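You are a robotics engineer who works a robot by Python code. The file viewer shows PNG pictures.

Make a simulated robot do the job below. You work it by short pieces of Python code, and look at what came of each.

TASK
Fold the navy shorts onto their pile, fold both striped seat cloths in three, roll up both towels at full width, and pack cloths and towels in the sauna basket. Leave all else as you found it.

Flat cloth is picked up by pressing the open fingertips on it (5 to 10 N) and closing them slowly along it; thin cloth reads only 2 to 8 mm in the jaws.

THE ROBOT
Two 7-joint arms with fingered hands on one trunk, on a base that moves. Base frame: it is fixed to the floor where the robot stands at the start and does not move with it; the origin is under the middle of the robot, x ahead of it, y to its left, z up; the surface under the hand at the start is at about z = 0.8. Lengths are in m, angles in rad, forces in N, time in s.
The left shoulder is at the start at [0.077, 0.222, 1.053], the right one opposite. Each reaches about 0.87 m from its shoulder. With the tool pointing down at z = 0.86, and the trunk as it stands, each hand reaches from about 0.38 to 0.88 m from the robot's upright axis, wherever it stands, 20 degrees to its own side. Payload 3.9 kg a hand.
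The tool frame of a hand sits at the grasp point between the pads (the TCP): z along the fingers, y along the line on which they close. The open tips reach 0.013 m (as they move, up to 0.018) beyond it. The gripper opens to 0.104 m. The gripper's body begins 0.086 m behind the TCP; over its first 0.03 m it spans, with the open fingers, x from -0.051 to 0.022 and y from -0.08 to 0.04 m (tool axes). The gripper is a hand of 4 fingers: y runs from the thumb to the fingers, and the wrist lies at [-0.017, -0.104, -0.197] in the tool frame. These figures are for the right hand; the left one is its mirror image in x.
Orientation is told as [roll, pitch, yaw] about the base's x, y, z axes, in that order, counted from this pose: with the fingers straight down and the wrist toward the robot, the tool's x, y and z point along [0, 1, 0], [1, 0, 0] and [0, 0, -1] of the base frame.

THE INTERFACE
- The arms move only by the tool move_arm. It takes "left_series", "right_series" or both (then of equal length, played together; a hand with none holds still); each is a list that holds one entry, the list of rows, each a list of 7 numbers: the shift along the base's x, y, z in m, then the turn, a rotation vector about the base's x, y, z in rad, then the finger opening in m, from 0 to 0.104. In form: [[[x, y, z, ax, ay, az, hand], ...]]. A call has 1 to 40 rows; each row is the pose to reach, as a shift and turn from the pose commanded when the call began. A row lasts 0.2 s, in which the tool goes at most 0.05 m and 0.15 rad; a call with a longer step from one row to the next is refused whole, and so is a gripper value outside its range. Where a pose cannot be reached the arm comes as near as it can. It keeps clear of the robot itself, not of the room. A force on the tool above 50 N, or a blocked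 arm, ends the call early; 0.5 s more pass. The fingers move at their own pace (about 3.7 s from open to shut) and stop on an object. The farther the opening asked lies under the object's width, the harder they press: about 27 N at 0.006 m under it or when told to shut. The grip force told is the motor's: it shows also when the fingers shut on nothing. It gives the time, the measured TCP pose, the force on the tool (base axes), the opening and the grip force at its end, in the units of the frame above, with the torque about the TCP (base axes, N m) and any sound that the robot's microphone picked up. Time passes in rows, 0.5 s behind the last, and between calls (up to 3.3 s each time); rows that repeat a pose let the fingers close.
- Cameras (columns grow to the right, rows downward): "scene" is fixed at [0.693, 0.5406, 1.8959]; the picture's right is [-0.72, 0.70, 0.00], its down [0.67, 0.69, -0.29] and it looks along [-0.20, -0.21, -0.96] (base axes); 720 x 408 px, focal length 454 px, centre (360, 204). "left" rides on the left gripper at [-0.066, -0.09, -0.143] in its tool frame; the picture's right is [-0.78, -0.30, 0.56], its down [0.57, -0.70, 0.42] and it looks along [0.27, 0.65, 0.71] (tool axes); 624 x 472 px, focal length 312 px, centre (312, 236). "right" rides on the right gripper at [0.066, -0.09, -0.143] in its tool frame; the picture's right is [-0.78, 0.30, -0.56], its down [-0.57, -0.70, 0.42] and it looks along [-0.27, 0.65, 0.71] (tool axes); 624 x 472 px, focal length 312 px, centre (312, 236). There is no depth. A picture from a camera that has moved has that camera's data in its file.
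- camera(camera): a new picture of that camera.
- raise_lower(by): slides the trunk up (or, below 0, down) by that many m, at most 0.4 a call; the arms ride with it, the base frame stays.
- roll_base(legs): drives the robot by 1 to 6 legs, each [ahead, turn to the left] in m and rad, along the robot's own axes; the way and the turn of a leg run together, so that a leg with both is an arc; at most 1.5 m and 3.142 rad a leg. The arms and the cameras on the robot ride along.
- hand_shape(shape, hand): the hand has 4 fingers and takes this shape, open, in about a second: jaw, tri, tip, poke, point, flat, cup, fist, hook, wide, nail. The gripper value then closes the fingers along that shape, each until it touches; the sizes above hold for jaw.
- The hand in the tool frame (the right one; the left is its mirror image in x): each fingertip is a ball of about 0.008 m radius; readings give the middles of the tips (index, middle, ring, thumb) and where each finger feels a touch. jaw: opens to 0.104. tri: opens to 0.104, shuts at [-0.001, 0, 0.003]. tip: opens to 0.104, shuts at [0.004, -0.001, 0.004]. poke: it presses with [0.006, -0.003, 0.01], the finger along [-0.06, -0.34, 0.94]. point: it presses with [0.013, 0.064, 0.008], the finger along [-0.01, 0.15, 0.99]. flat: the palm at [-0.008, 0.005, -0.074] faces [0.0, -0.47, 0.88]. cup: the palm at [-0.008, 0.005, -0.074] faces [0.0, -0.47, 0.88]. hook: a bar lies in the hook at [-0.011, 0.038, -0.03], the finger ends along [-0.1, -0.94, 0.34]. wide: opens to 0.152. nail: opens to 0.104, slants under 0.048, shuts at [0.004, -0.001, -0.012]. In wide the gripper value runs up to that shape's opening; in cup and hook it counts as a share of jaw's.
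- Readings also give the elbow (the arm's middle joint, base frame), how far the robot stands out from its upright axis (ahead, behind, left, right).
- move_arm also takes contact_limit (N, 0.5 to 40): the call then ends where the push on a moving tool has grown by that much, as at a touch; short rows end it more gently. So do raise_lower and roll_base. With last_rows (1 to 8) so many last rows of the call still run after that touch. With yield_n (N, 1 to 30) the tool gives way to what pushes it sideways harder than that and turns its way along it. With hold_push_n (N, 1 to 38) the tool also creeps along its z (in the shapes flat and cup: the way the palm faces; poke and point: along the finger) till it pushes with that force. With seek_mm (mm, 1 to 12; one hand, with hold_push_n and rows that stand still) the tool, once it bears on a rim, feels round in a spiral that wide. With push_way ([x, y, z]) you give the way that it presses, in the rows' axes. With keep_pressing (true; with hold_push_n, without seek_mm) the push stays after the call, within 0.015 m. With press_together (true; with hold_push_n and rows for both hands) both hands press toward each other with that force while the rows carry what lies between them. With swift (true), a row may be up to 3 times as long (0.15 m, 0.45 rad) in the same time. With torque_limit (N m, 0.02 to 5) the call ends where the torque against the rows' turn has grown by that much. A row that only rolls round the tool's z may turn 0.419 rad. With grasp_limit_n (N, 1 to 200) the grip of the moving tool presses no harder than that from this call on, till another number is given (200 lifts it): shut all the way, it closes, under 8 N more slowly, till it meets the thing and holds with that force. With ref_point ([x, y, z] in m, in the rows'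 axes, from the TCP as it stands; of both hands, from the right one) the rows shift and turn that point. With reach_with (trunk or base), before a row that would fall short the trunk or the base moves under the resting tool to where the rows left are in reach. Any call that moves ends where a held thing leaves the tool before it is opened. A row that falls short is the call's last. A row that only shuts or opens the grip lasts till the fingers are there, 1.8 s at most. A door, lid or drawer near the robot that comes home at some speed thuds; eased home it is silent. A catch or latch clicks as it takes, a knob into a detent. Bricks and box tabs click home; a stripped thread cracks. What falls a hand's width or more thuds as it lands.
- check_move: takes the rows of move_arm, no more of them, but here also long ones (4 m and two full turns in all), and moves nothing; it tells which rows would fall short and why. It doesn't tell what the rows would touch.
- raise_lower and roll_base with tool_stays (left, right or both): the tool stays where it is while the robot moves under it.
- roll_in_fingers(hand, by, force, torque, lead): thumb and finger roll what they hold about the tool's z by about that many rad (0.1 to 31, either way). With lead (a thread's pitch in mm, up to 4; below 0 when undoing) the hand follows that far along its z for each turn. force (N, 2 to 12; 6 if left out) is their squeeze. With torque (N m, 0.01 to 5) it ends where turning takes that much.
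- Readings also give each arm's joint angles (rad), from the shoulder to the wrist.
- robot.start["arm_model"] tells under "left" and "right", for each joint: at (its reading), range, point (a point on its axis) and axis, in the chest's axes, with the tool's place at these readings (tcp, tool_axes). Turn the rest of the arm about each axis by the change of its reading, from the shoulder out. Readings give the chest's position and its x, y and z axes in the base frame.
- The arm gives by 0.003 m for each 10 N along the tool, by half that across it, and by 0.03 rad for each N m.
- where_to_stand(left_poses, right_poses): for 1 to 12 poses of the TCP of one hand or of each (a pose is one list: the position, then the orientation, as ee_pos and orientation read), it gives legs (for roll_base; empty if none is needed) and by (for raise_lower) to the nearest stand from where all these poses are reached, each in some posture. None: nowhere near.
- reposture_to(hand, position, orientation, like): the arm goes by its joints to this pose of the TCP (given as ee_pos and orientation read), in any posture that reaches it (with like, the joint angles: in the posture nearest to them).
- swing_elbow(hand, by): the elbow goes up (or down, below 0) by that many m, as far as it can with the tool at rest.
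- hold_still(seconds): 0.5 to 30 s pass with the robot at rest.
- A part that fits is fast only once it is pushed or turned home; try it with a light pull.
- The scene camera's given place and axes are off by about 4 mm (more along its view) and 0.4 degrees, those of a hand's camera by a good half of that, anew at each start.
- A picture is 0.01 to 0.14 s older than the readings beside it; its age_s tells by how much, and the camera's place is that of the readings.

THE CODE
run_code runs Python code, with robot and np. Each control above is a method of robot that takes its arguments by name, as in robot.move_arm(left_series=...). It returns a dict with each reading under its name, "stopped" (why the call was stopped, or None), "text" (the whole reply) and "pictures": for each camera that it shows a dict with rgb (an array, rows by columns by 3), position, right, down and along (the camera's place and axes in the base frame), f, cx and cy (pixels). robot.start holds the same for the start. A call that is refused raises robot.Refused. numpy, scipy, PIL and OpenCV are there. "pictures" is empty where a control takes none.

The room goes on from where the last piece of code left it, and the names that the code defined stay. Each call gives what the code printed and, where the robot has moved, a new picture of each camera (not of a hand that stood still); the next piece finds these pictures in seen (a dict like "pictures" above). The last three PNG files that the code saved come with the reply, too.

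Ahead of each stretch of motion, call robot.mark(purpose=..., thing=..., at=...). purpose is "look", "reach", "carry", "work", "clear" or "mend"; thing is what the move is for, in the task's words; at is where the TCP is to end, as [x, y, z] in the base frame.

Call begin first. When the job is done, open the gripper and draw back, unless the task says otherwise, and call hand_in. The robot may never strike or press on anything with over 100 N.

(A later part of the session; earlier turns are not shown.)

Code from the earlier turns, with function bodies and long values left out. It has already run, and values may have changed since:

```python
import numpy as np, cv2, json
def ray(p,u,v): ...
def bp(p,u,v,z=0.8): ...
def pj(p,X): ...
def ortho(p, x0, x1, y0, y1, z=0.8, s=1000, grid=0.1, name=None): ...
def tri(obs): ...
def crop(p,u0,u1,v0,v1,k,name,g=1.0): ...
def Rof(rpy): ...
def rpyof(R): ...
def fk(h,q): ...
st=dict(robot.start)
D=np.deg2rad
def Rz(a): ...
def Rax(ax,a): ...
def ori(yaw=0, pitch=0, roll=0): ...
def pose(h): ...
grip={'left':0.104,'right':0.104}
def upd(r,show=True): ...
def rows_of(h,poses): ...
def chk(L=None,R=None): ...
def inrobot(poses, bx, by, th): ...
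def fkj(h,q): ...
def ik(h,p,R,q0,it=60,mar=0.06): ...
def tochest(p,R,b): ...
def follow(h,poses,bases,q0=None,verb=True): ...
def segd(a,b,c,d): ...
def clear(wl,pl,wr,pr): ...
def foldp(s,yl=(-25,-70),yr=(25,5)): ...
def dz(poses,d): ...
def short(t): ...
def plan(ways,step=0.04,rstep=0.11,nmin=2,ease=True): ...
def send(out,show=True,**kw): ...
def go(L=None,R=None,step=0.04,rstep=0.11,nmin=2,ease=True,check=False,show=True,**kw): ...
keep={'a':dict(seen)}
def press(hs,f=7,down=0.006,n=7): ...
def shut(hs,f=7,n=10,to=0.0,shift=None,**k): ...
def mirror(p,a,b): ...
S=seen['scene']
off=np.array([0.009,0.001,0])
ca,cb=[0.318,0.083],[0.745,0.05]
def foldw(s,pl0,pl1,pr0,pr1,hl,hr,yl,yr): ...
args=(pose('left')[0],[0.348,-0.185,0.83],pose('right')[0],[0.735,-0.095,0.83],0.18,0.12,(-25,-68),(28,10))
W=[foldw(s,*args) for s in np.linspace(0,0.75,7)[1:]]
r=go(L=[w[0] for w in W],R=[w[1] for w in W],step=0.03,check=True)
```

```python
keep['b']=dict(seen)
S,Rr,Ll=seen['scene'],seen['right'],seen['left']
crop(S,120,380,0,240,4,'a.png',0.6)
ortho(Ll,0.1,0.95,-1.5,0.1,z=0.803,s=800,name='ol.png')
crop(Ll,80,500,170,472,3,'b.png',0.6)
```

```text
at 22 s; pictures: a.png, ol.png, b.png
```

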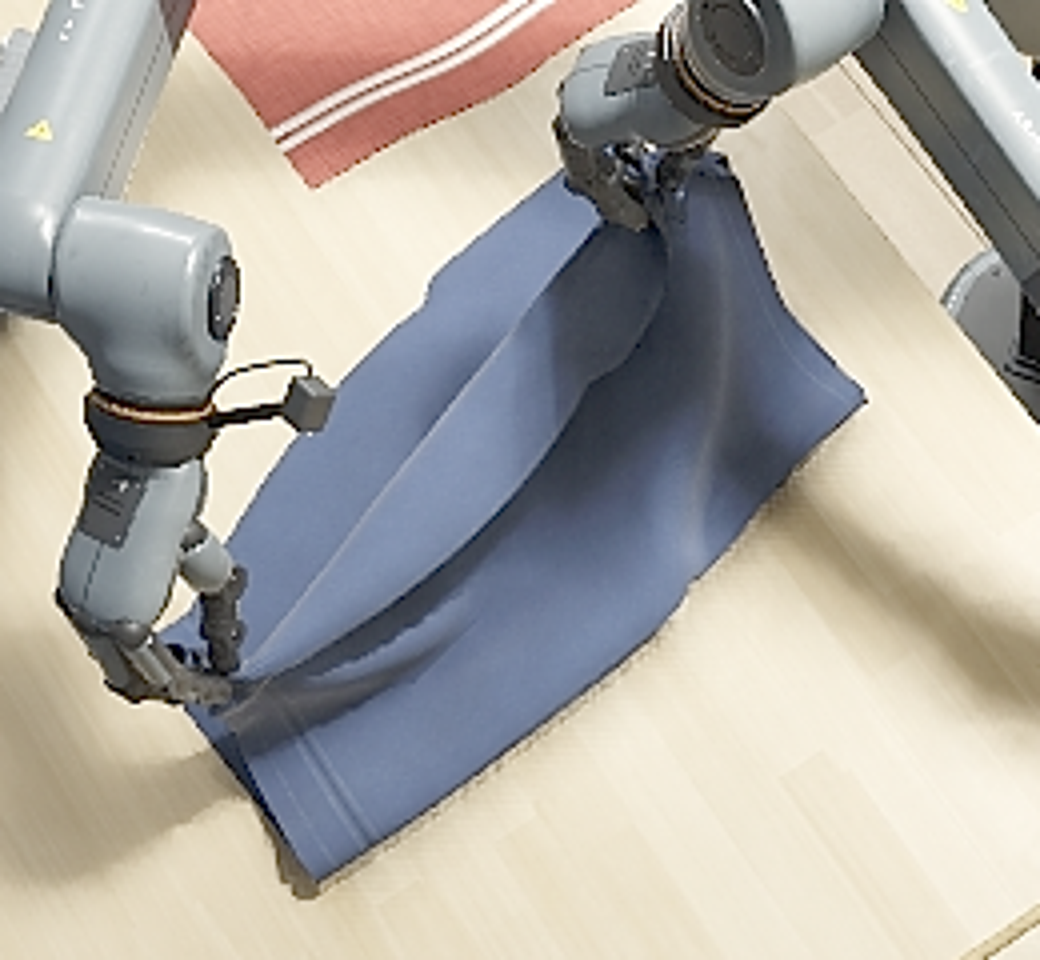

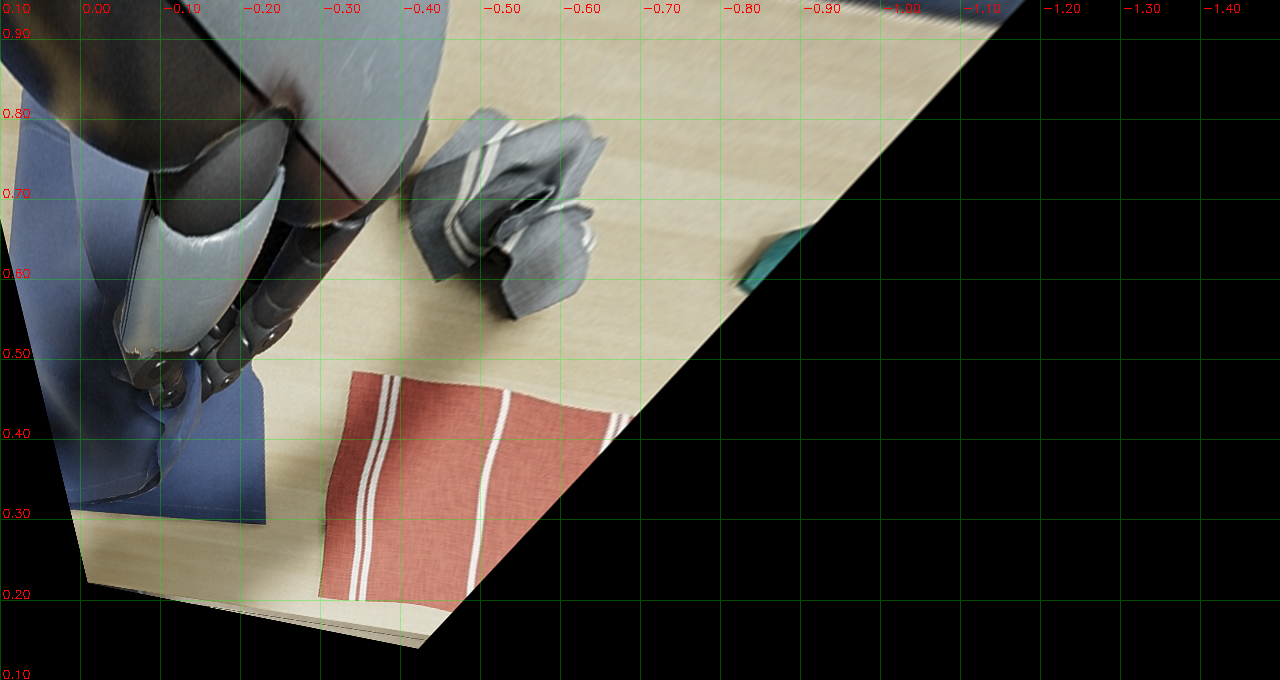

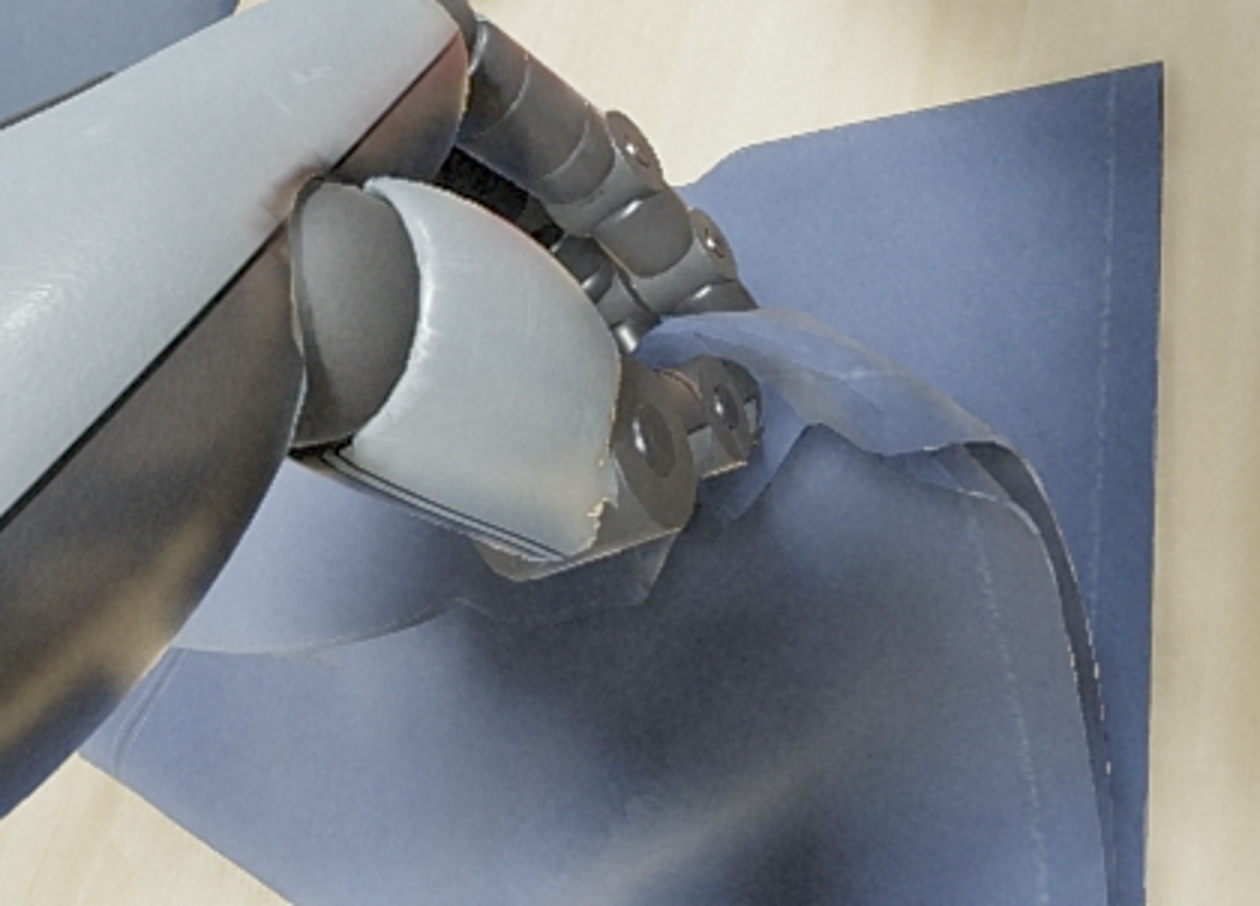

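```python
def basev(): return [*st['robot x, y, heading'],st['chest position'][2]]
b=basev()
RX=lambda a:Rax([1,-0.08,0],D(a))
for yr,ph in((10,50),(0,60),(-10,60),(0,75),(-20,70)):
    o=follow('right',[([0.735,-0.09,0.84],RX(ph)@ori(yr),0)],b,verb=False)[0];print('R',yr,ph,round(o[1],3),o[0].round(2),o[2][3].round(2),o[2][5].round(2))
orr=follow('right',[([0.735,-0.09,0.84],RX(60)@ori(0),0)],b,verb=False)[0]
for yl in(-75,-60,-45,-30):
  for ph in(0,20,35,50):
    o=follow('left',[([0.348,-0.18,0.84],RX(ph)@ori(yl),0)],b,verb=False)[0];print('L',yl,ph,round(o[1],3),o[0].round(2),o[2][3].round(2),o[2][5].round(2),'clr',clear(o[2],[0.348,-0.18,0.84],orr[2],[0.735,-0.09,0.84]).round(2))
```

```text
R 10 50 0.044 [ 0.06  1.05 -0.1   1.4  -1.42  0.51 -2.94] [ 0.28 -0.35  0.91] [ 0.61 -0.25  0.94]
R 0 60 0.015 [ 0.09  0.73  0.17  1.36 -1.57  0.72 -2.94] [ 0.28 -0.33  0.89] [ 0.61 -0.25  0.93]
R -10 60 0.0 [ 0.1   1.08 -0.21  1.36 -1.16  0.47 -2.84] [ 0.3  -0.39  0.96] [ 0.62 -0.25  0.93]
R 0 75 0.057 [ 0.03  0.65  0.16  1.34 -1.38  0.66 -2.94] [ 0.25 -0.27  0.85] [ 0.6  -0.27  0.88]
R -20 70 0.0 [ 0.08  1.02 -0.18  1.34 -1.09  0.5  -2.73] [ 0.3  -0.38  0.95] [ 0.62 -0.26  0.92]
L -75 0 0.0 [ 1.14 -0.02 -1.32  1.84  0.94 -1.13  0.28] [0.25 0.26 0.98] [ 0.34 -0.07  1.04] clr 0.15
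L -75 20 0.0 [ 1.38 -0.2  -1.33  1.64  1.06 -1.38  0.31] [0.27 0.2  1.03] [ 0.33 -0.15  1.06] clr 0.14
L -75 35 0.0 [ 1.66 -0.34 -1.37  1.43  1.27 -1.46  0.31] [0.27 0.14 1.09] [ 0.33 -0.21  1.06] clr 0.13
L -75 50 0.035 [ 2.1  -0.34 -1.47  1.38  1.64 -1.34  0.34] [0.22 0.07 1.23] [ 0.32 -0.22  1.06] clr 0.12
L -60 0 0.0 [ 1.12 -0.03 -1.37  1.88  0.73 -1.2   0.61] [0.24 0.26 0.97] [ 0.31 -0.08  1.04] clr 0.15
L -60 20 0.0 [ 1.37 -0.21 -1.38  1.68  0.89 -1.45  0.61] [0.27 0.19 1.03] [ 0.3  -0.15  1.06] clr 0.13
L -60 35 0.0 [ 1.7  -0.34 -1.42  1.49  1.16 -1.49  0.62] [0.27 0.14 1.09] [ 0.3  -0.21  1.06] clr 0.11
L -60 50 0.034 [ 2.17 -0.34 -1.5   1.44  1.55 -1.35  0.64] [0.21 0.06 1.24] [ 0.29 -0.23  1.06] clr 0.1
L -45 0 0.0 [ 1.12 -0.06 -1.42  1.89  0.57 -1.32  0.92] [0.24 0.25 0.97] [ 0.29 -0.09  1.04] clr 0.15
L -45 20 0.0 [ 1.36 -0.25 -1.42  1.69  0.76 -1.56  0.89] [0.26 0.18 1.02] [ 0.28 -0.17  1.05] clr 0.11
L -45 35 0.0 [ 1.95 -0.34 -1.5   1.52  1.25 -1.42  0.97] [0.26 0.12 1.15] [ 0.28 -0.22  1.05] clr 0.08
L -45 50 0.04 [ 2.24 -0.34 -1.52  1.5   1.49 -1.39  0.94] [0.2  0.06 1.25] [ 0.27 -0.23  1.05] clr 0.08
L -30 0 0.0 [ 1.12 -0.12 -1.45  1.86  0.47 -1.47  1.19] [0.24 0.23 0.97] [ 0.27 -0.11  1.04] clr 0.13
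L -30 20 0.0 [ 1.36 -0.32 -1.45  1.65  0.66 -1.69  1.13] [0.26 0.17 1.02] [ 0.26 -0.18  1.05] clr 0.08
L -30 35 0.009 [ 2.39 -0.34 -1.58  1.55  1.52 -1.23  1.31] [0.22 0.07 1.23] [ 0.26 -0.23  1.04] clr 0.06
L -30 50 0.05 [ 2.29 -0.34 -1.53  1.56  1.44 -1.46  1.21] [0.19 0.05 1.25] [ 0.25 -0.23  1.05] clr 0.06
at 22 s; pictures: none, as the robot has not moved
```

```python
r=go(L=[([0.352,-0.105,0.94],RX(8)@ori(-62),0),([0.35,-0.135,0.91],RX(14)@ori(-65),0)],
     R=[([0.742,-0.05,0.905],RX(42)@ori(-5),0),([0.742,-0.07,0.89],RX(75)@ori(-22),0)],step=0.03,check=True)
print(st['left_elbow'],st['right_elbow'])
if r: crop(r['pictures']['scene'],120,380,0,240,4,'a.png',0.6)
```

```text
t 25.0 stopped: None base [-0.0015, -0.001, 0.415] chest z 1.1007
  left [0.3502, -0.1357, 0.9095] [  7.  12. -64.] F [2.9, 0.3, -0.1] w 0.0065 g 26.9
  right [0.7417, -0.0717, 0.889] [75. 17. -9.] F [-2.1, -0.5, -0.7] w 0.0073 g 27.1
[0.279, 0.2619, 1.065] [0.3031, -0.375, 0.95]
Traceback (most recent call last):
  File "code16", line 5, in <module>
    if r: crop(r['pictures']['scene'],120,380,0,240,4,'a.png',0.6)
               ~~~~~~~~~~~~~^^^^^^^^^
KeyError: 'scene'
at 25 s; pictures: scene, right, left
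```

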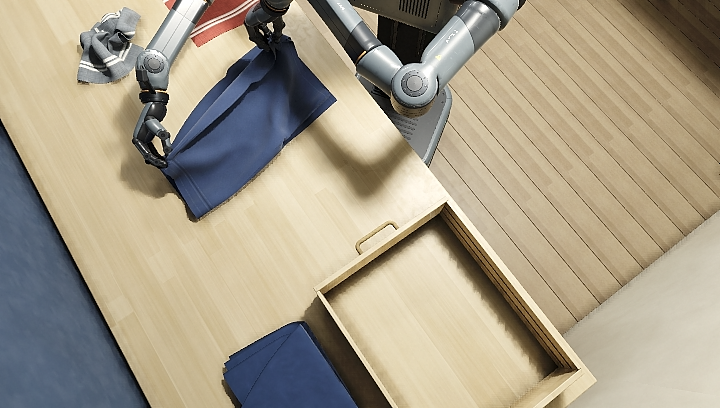

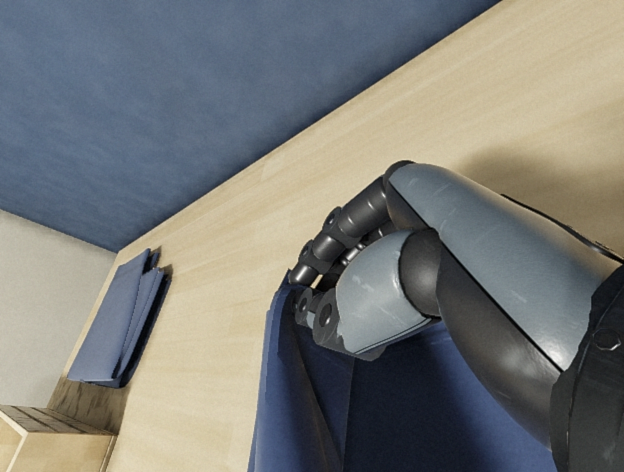

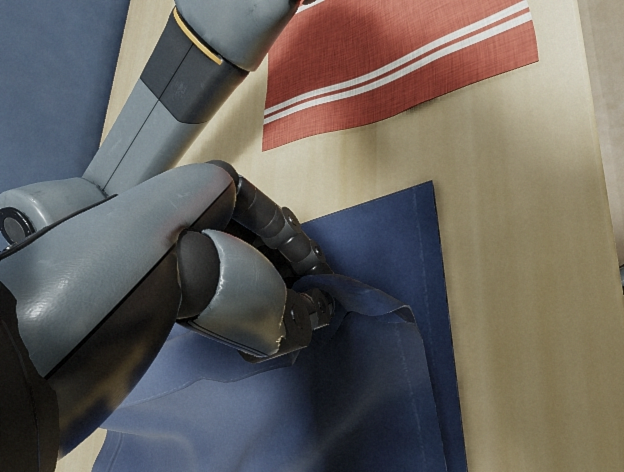

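```python
crop(seen['scene'],120,380,0,240,4,'a.png',0.6)
ortho(seen['scene'],0.2,0.9,-0.35,0.25,z=0.805,s=1400,grid=0.05,name='o.png');
```

```text
at 25 s; pictures: a.png, o.png
```

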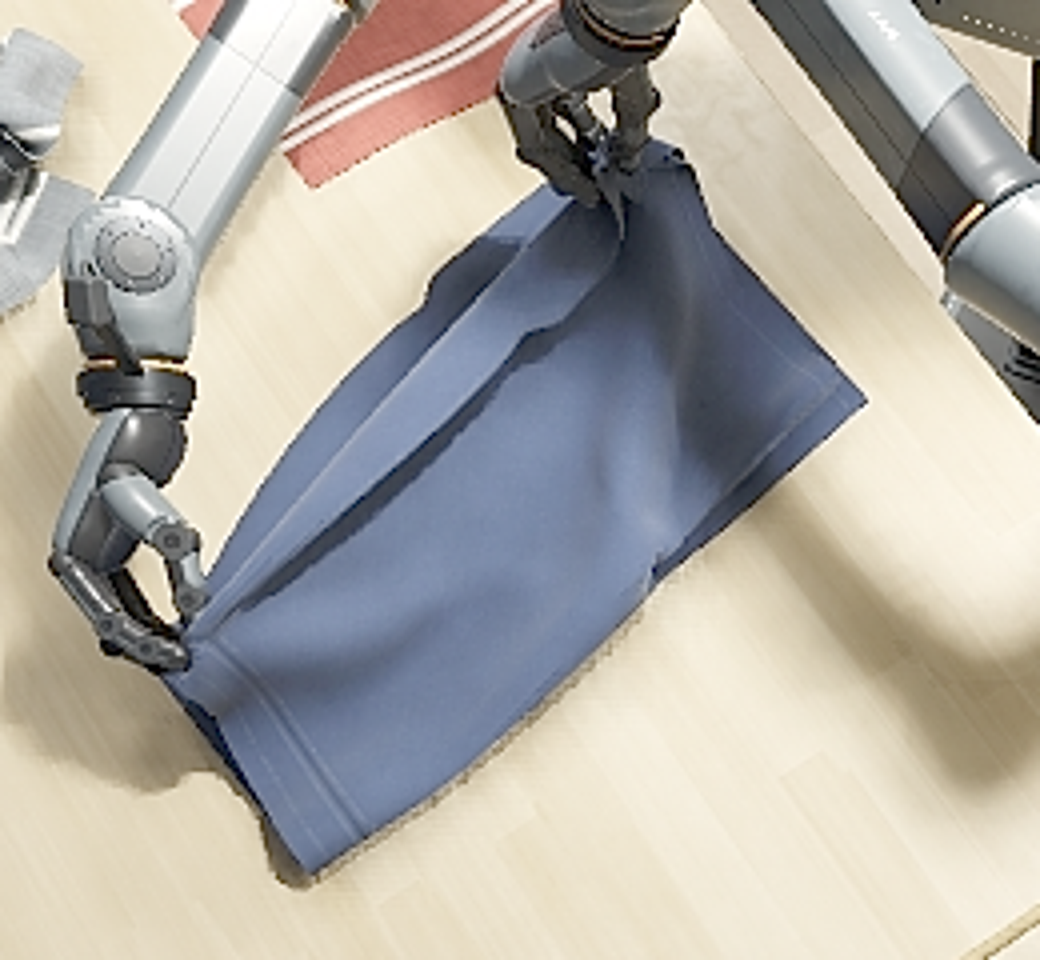

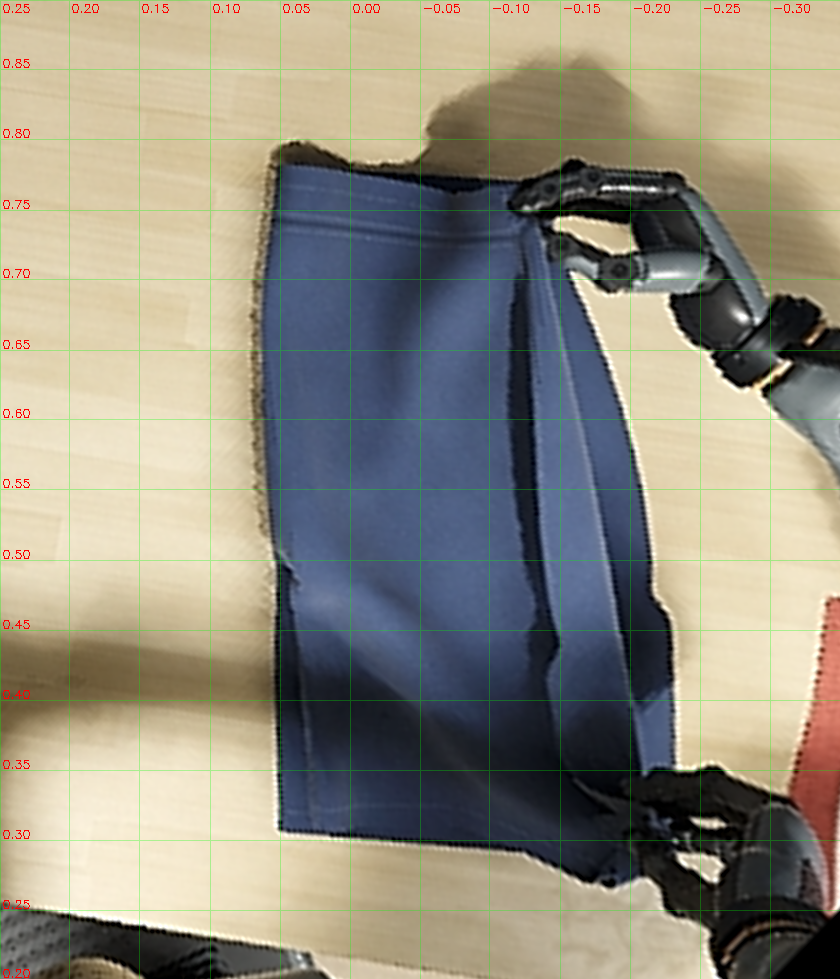

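```python
r=go(L=[([0.362,-0.165,0.838],RX(12)@ori(-62),0)],
     R=[([0.735,-0.088,0.857],RX(78)@ori(-24),0)],step=0.025,check=True)
print(st['left_elbow'],st['right_elbow'])
def snap(c='scene'): return robot.camera(camera=c)['pictures'][c]
S=snap();crop(S,120,380,0,240,4,'a.png',0.6)
```

```text
t 26.5 stopped: None base [-0.0015, -0.001, 0.415] chest z 1.1014
  left [0.3618, -0.1657, 0.8383] [  7.  10. -62.] F [1.0, 0.0, -0.2] w 0.0065 g 26.6
  right [0.7351, -0.087, 0.8579] [77. 19. -9.] F [0.7, 0.0, -0.3] w 0.0073 g 26.8
[0.28, 0.24, 1.0629] [0.288, -0.368, 0.9289]
at 27 s; pictures: scene, right, left, a.png
```

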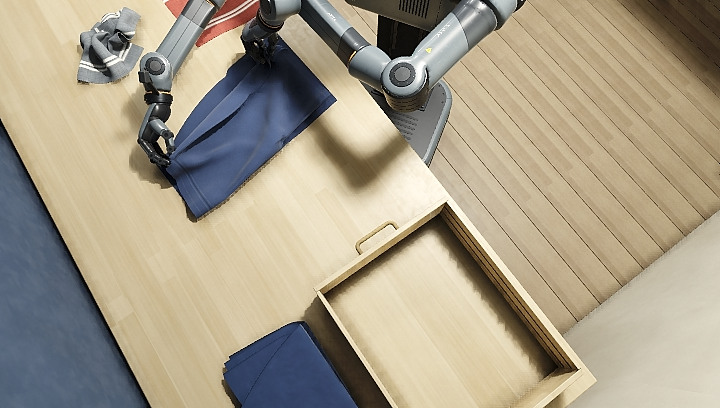

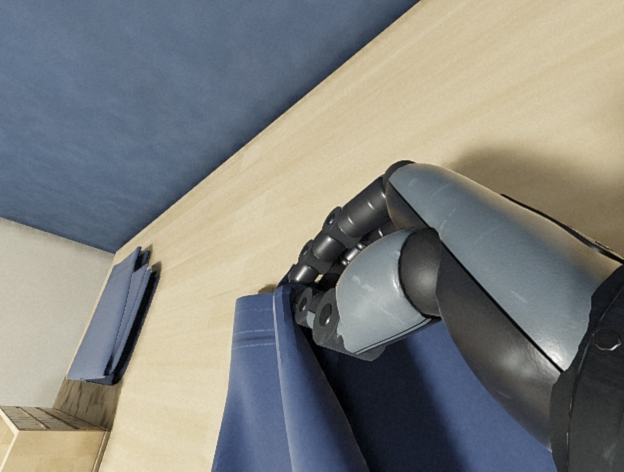

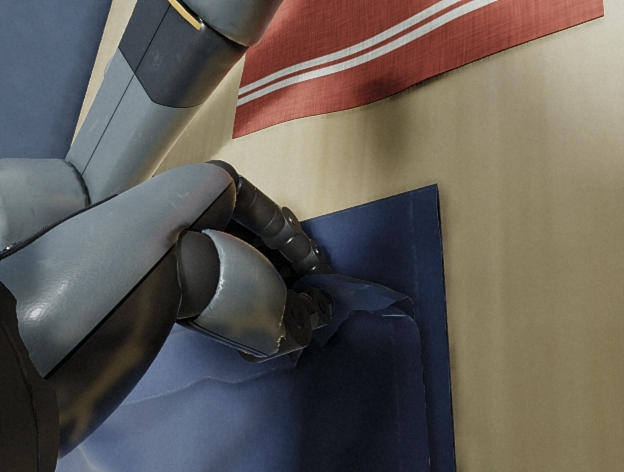

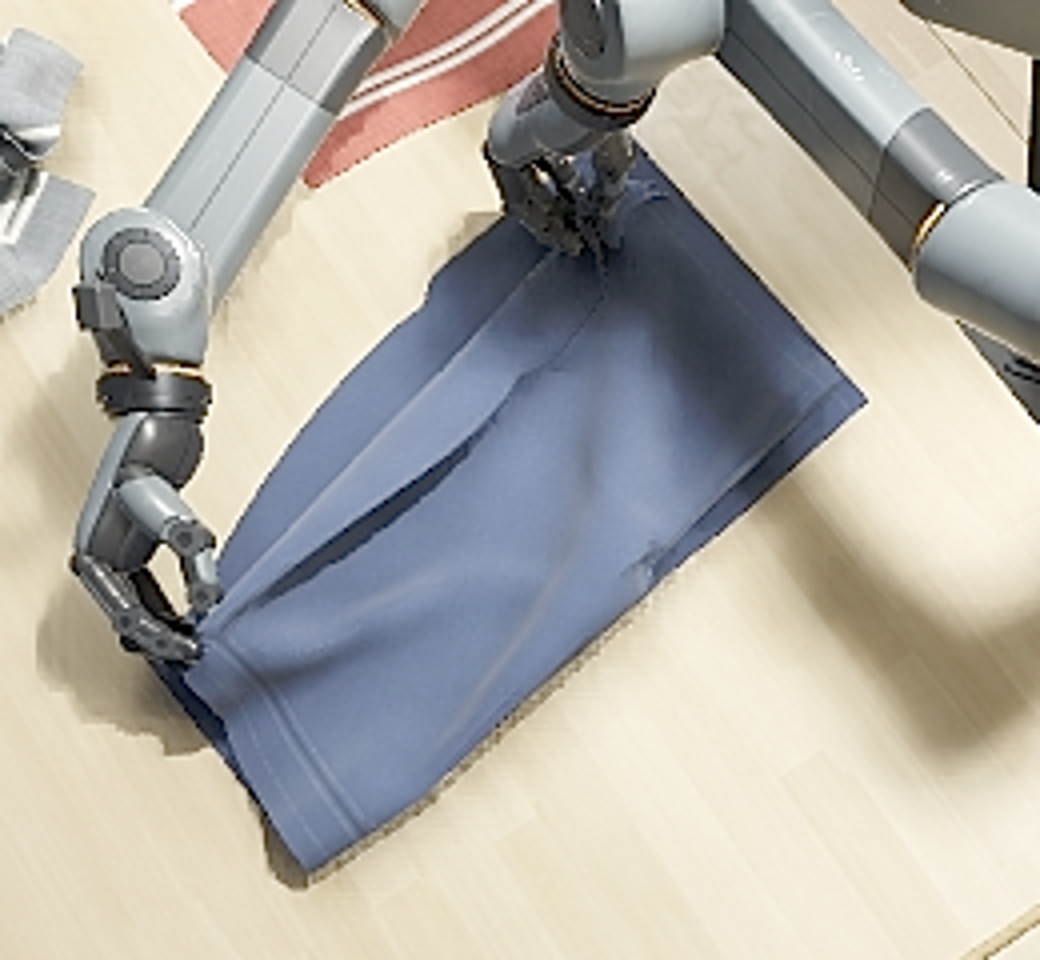

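```python
robot.mark(purpose='clear',thing='navy shorts',at=[0.37,-0.12,0.91])
def opn(hs,w,n=3,**k):
    kw={h+'_series':[[[0,0,0,0,0,0,float(w)]]] for h in hs}
    r=upd(robot.move_arm(**kw,**k),False)
    for h in hs:grip[h]=w
    return r
opn(['left'],0.05)
r=go(L=[([0.362,-0.165,0.87],RX(8)@ori(-64),0.05),([0.375,-0.11,0.92],ori(-70),0.05)],step=0.03,check=True)
S=snap();crop(S,120,380,0,240,4,'a.png',0.6)
```

```text
t 29.6 stopped: None base [-0.0015, -0.001, 0.417] chest z 1.1014
  left [0.3747, -0.109, 0.9203] [ -0.  -0. -70.] F [0.0, -0.3, -0.2] w 0.0504 g 0.1
  right [0.7349, -0.0867, 0.8581] [77. 19. -9.] F [0.5, 0.1, -0.2] w 0.0073 g 27.0
at 30 s; pictures: scene, left, a.png
```

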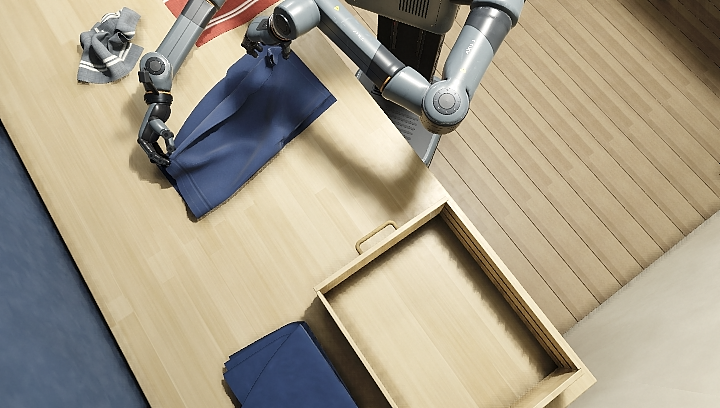

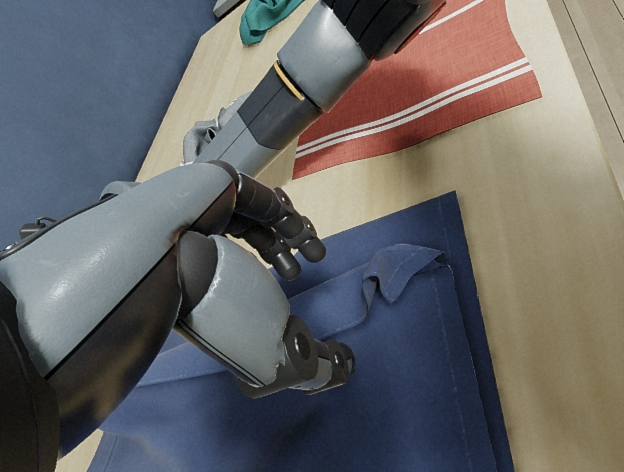

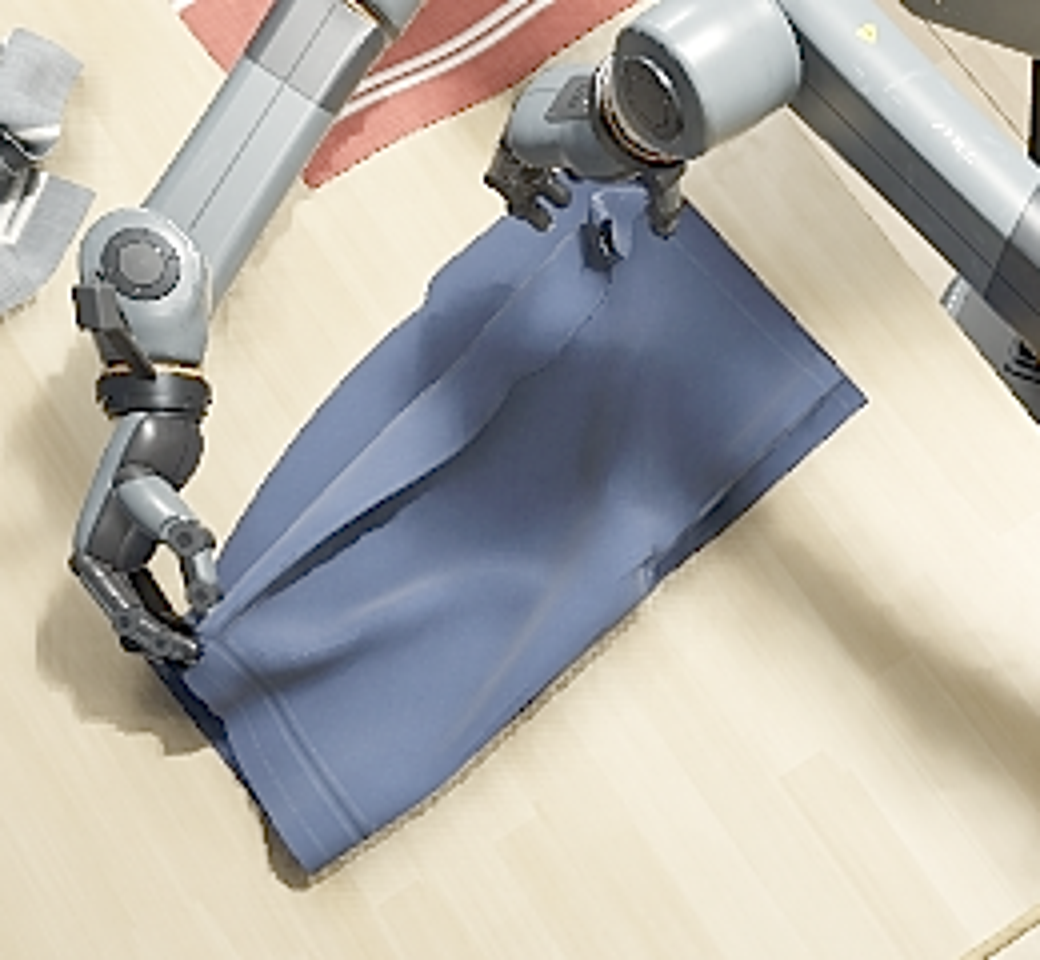

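```python
robot.mark(purpose='clear',thing='navy shorts',at=[0.66,-0.27,0.96])
opn(['right'],0.045)
r=go(R=[([0.735,-0.13,0.885],RX(70)@ori(-24),0.05),([0.7,-0.22,0.95],RX(35)@ori(-15),0.06),([0.64,-0.28,0.96],ori(-8),0.06)],step=0.04,check=True)
print(st['right_elbow'])
S=snap();crop(S,120,380,0,240,4,'a.png',0.6)
ortho(S,0.2,0.9,-0.35,0.25,z=0.81,s=1400,grid=0.05,name='o.png');
```

```text
t 34.3 stopped: None base [-0.0015, -0.001, 0.415] chest z 1.1014
  left [0.3749, -0.1095, 0.92] [ -0.  -0. -70.] F [0.0, -0.2, 0.0] w 0.0504 g 0.1
  right [0.6398, -0.2803, 0.9601] [ 0.  0. -8.] F [0.5, 0.2, -0.4] w 0.0582 g 0.1
[0.238, -0.453, 1.1298]
at 34 s; pictures: scene, right, a.png, o.png
```

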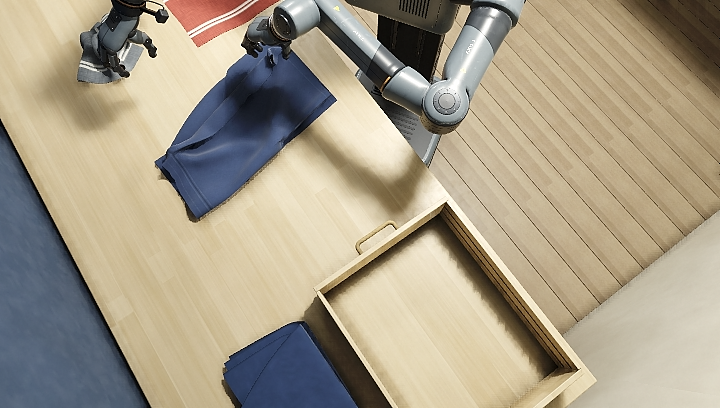

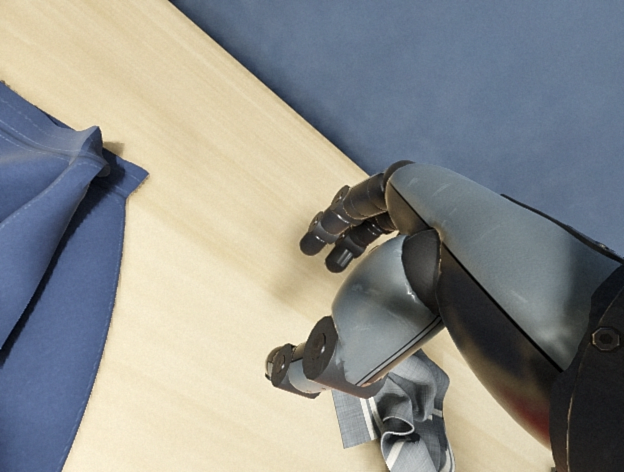

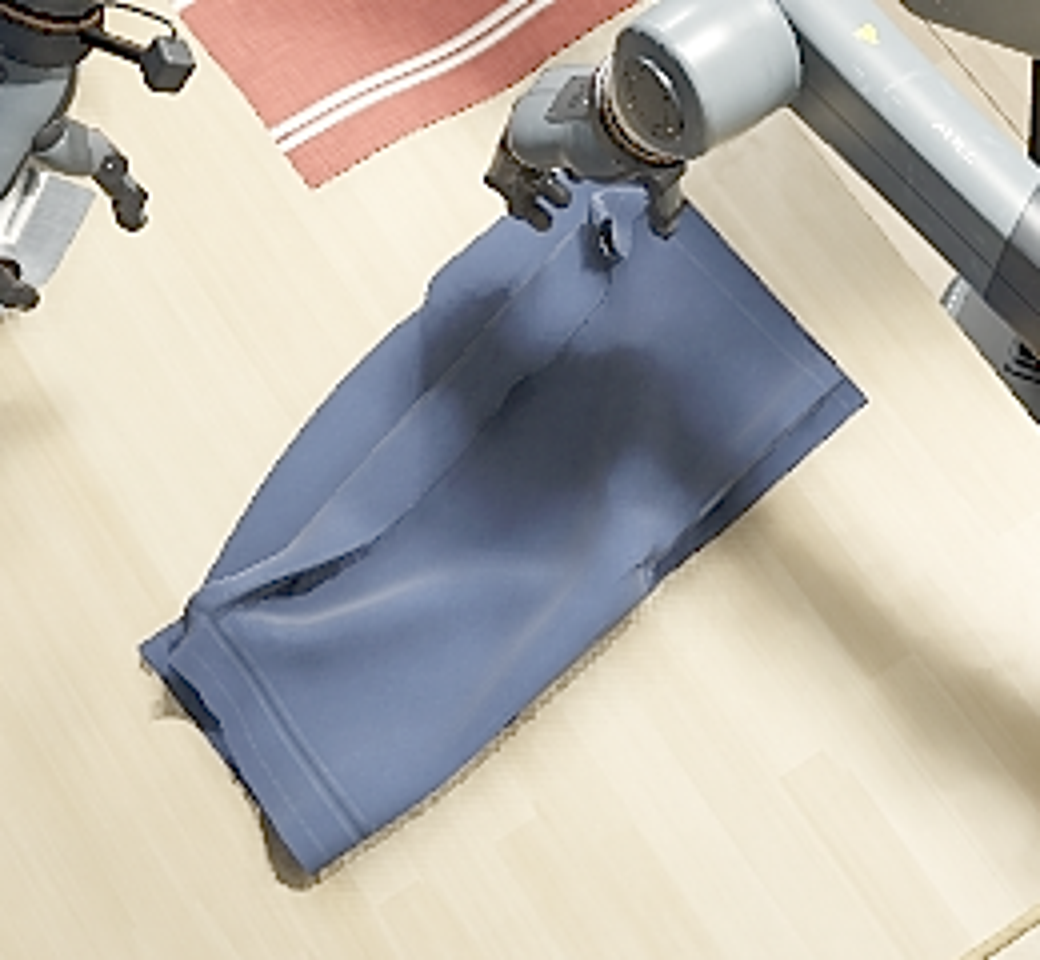

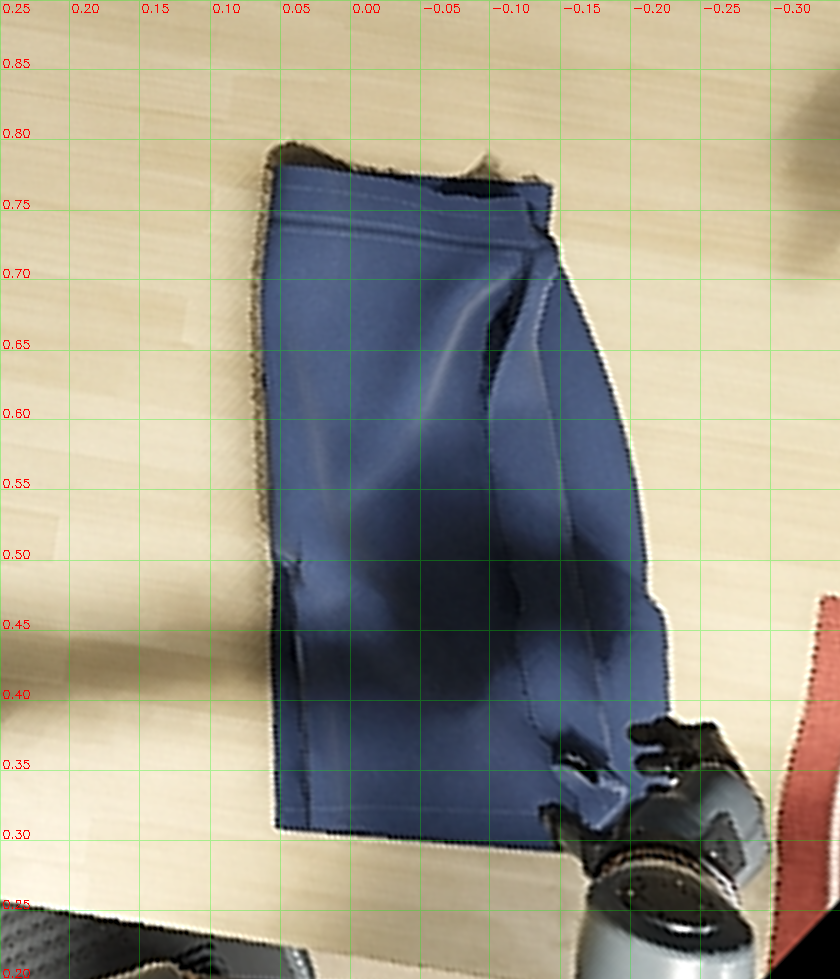

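```python
robot.mark(purpose='mend',thing='navy shorts',at=[0.375,-0.11,0.92])
r=upd(robot.roll_base(legs=[[0,-0.54]]))
print(st['left_elbow'],st['right_elbow'],st['left_joint angles'])
```

```text
t 36.4 stopped: None base [-0.0001, -0.0015, -0.123] chest z 1.1014
  left [0.2662, -0.2864, 0.9201] [  -0.   -0. -101.] F [-0.3, -0.1, -0.2] w 0.0504 g 0.0
  right [0.4069, -0.5681, 0.9595] [  0.   0. -39.] F [0.6, 0.3, -0.4] w 0.0582 g 0.1
[0.396, 0.1489, 1.0641] [-0.0268, -0.5111, 1.131] [1.379, 0.267, -1.218, 2.019, 1.197, -1.089, 0.374]
at 36 s; pictures: scene, right, left
```

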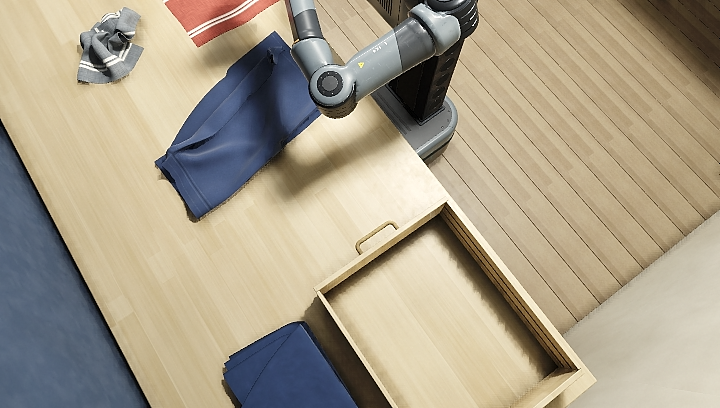

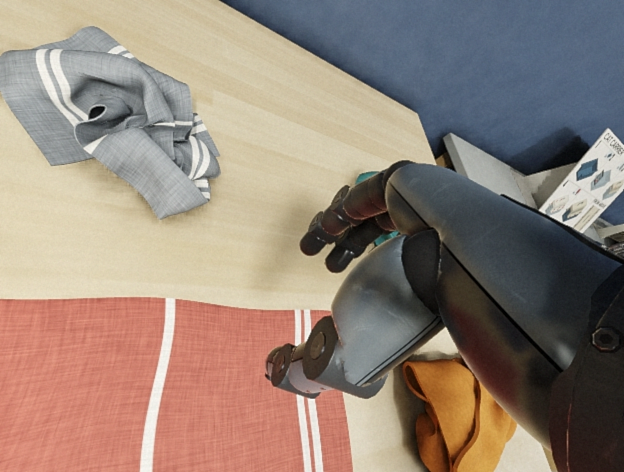

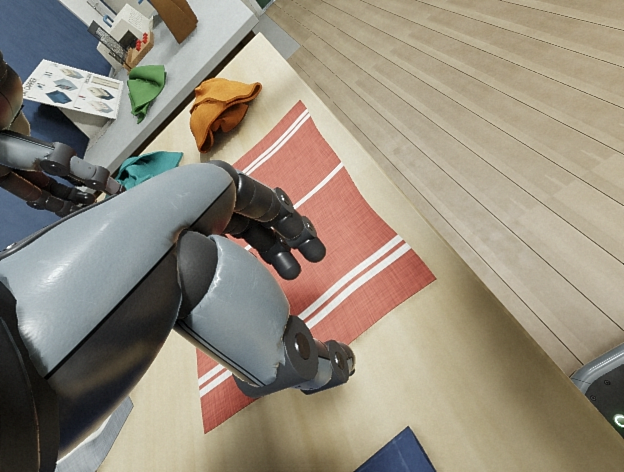

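```python
keep['c']=dict(seen)
S,Rr,Ll=seen['scene'],seen['right'],seen['left']
ortho(Ll,-0.1,1.0,-1.7,-0.1,z=0.803,s=800,name='ol.png')
ortho(Rr,0.1,1.1,-1.4,-0.2,z=0.803,s=900,name='or.png')
ortho(S,0.2,0.9,-0.35,0.25,z=0.81,s=1400,grid=0.05,name='o.png');
```

```text
at 36 s; pictures: ol.png, or.png, o.png
```

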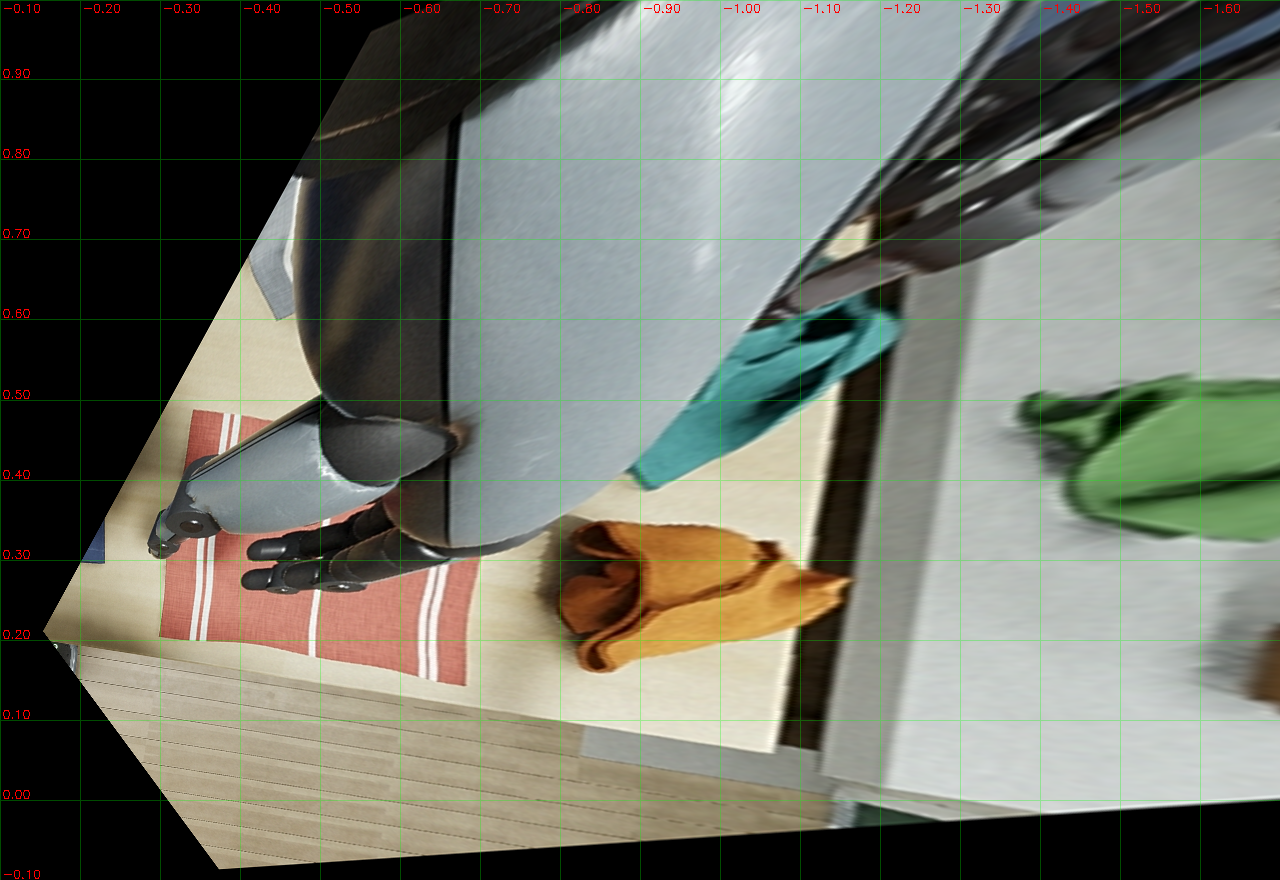

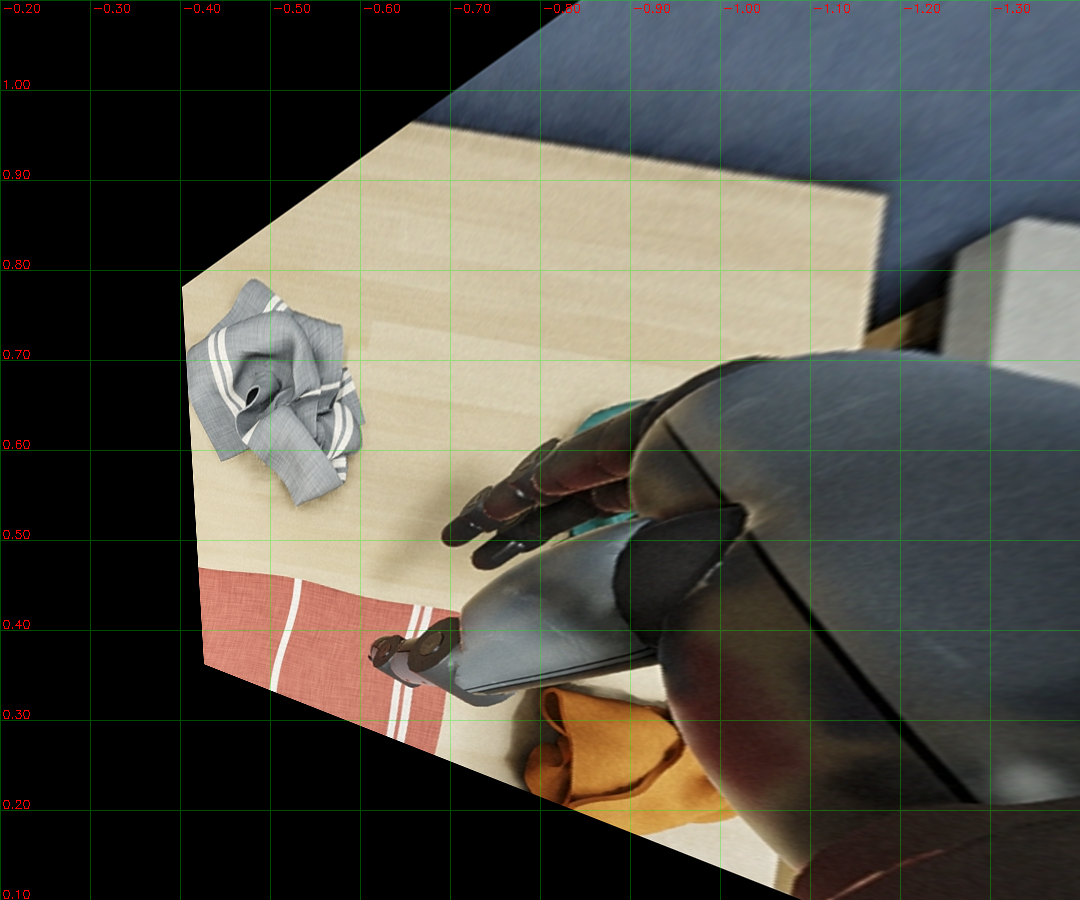

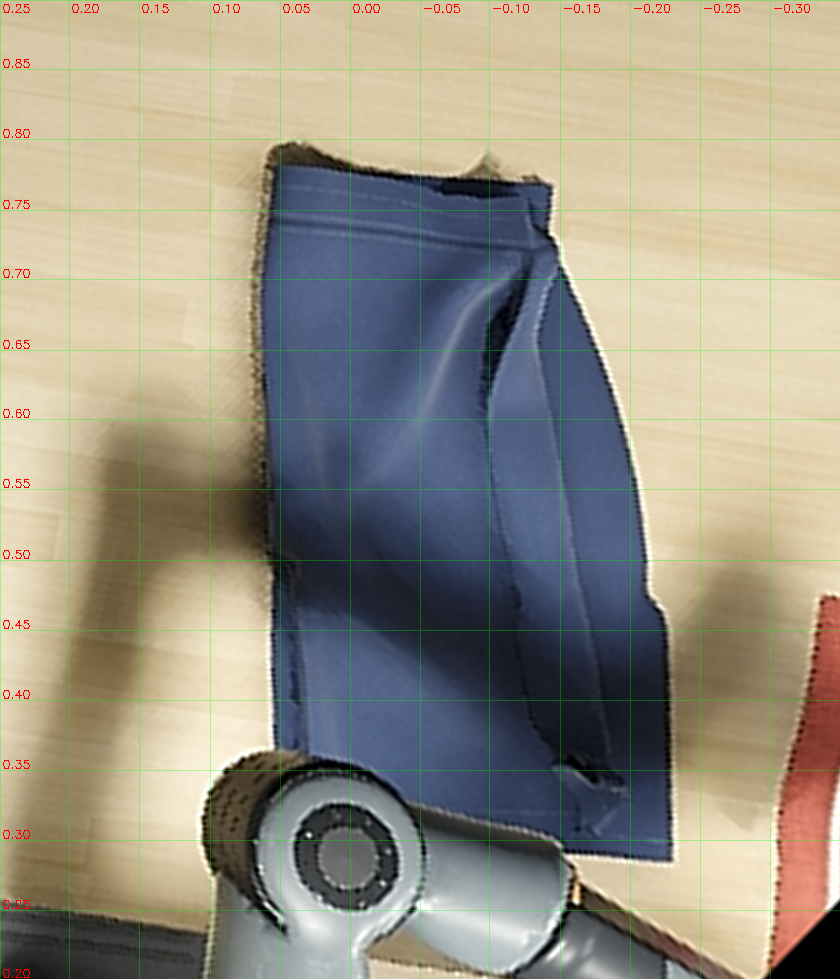

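```python
def at_tip(P_,R,tip): return np.array(P_,float)-R@np.array(tip,float)
TH=[0,-0.06,0.001]
def thumb(p,yaw,pitch=25,g=0.104):
    R=ori(yaw,pitch);return (at_tip(p,R,TH),R,g)
robot.mark(purpose='mend',thing='navy shorts',at=list(thumb([0.66,-0.115,0.82],-75)[0]))
r=go(L=[([0.45,-0.17,0.93],ori(-85,10),0.09),thumb([0.655,-0.06,0.86],-75),thumb([0.665,-0.075,0.821],-75),thumb([0.655,-0.115,0.82],-77)],step=0.04,check=True)
S=snap();crop(S,120,380,0,240,4,'a.png',0.6)
```

```text
t 40.0 stopped: None base [-0.0001, -0.0015, -0.123] chest z 1.1013
  left [0.6669, -0.1677, 0.8462] [ -0. -25. -77.] F [-0.6, -0.3, -0.8] w 0.1037 g 0.0
  right [0.4068, -0.5685, 0.9593] [  0.   0. -39.] F [0.5, 0.0, -0.1] w 0.0582 g 0.0
at 40 s; pictures: scene, left, a.png
```

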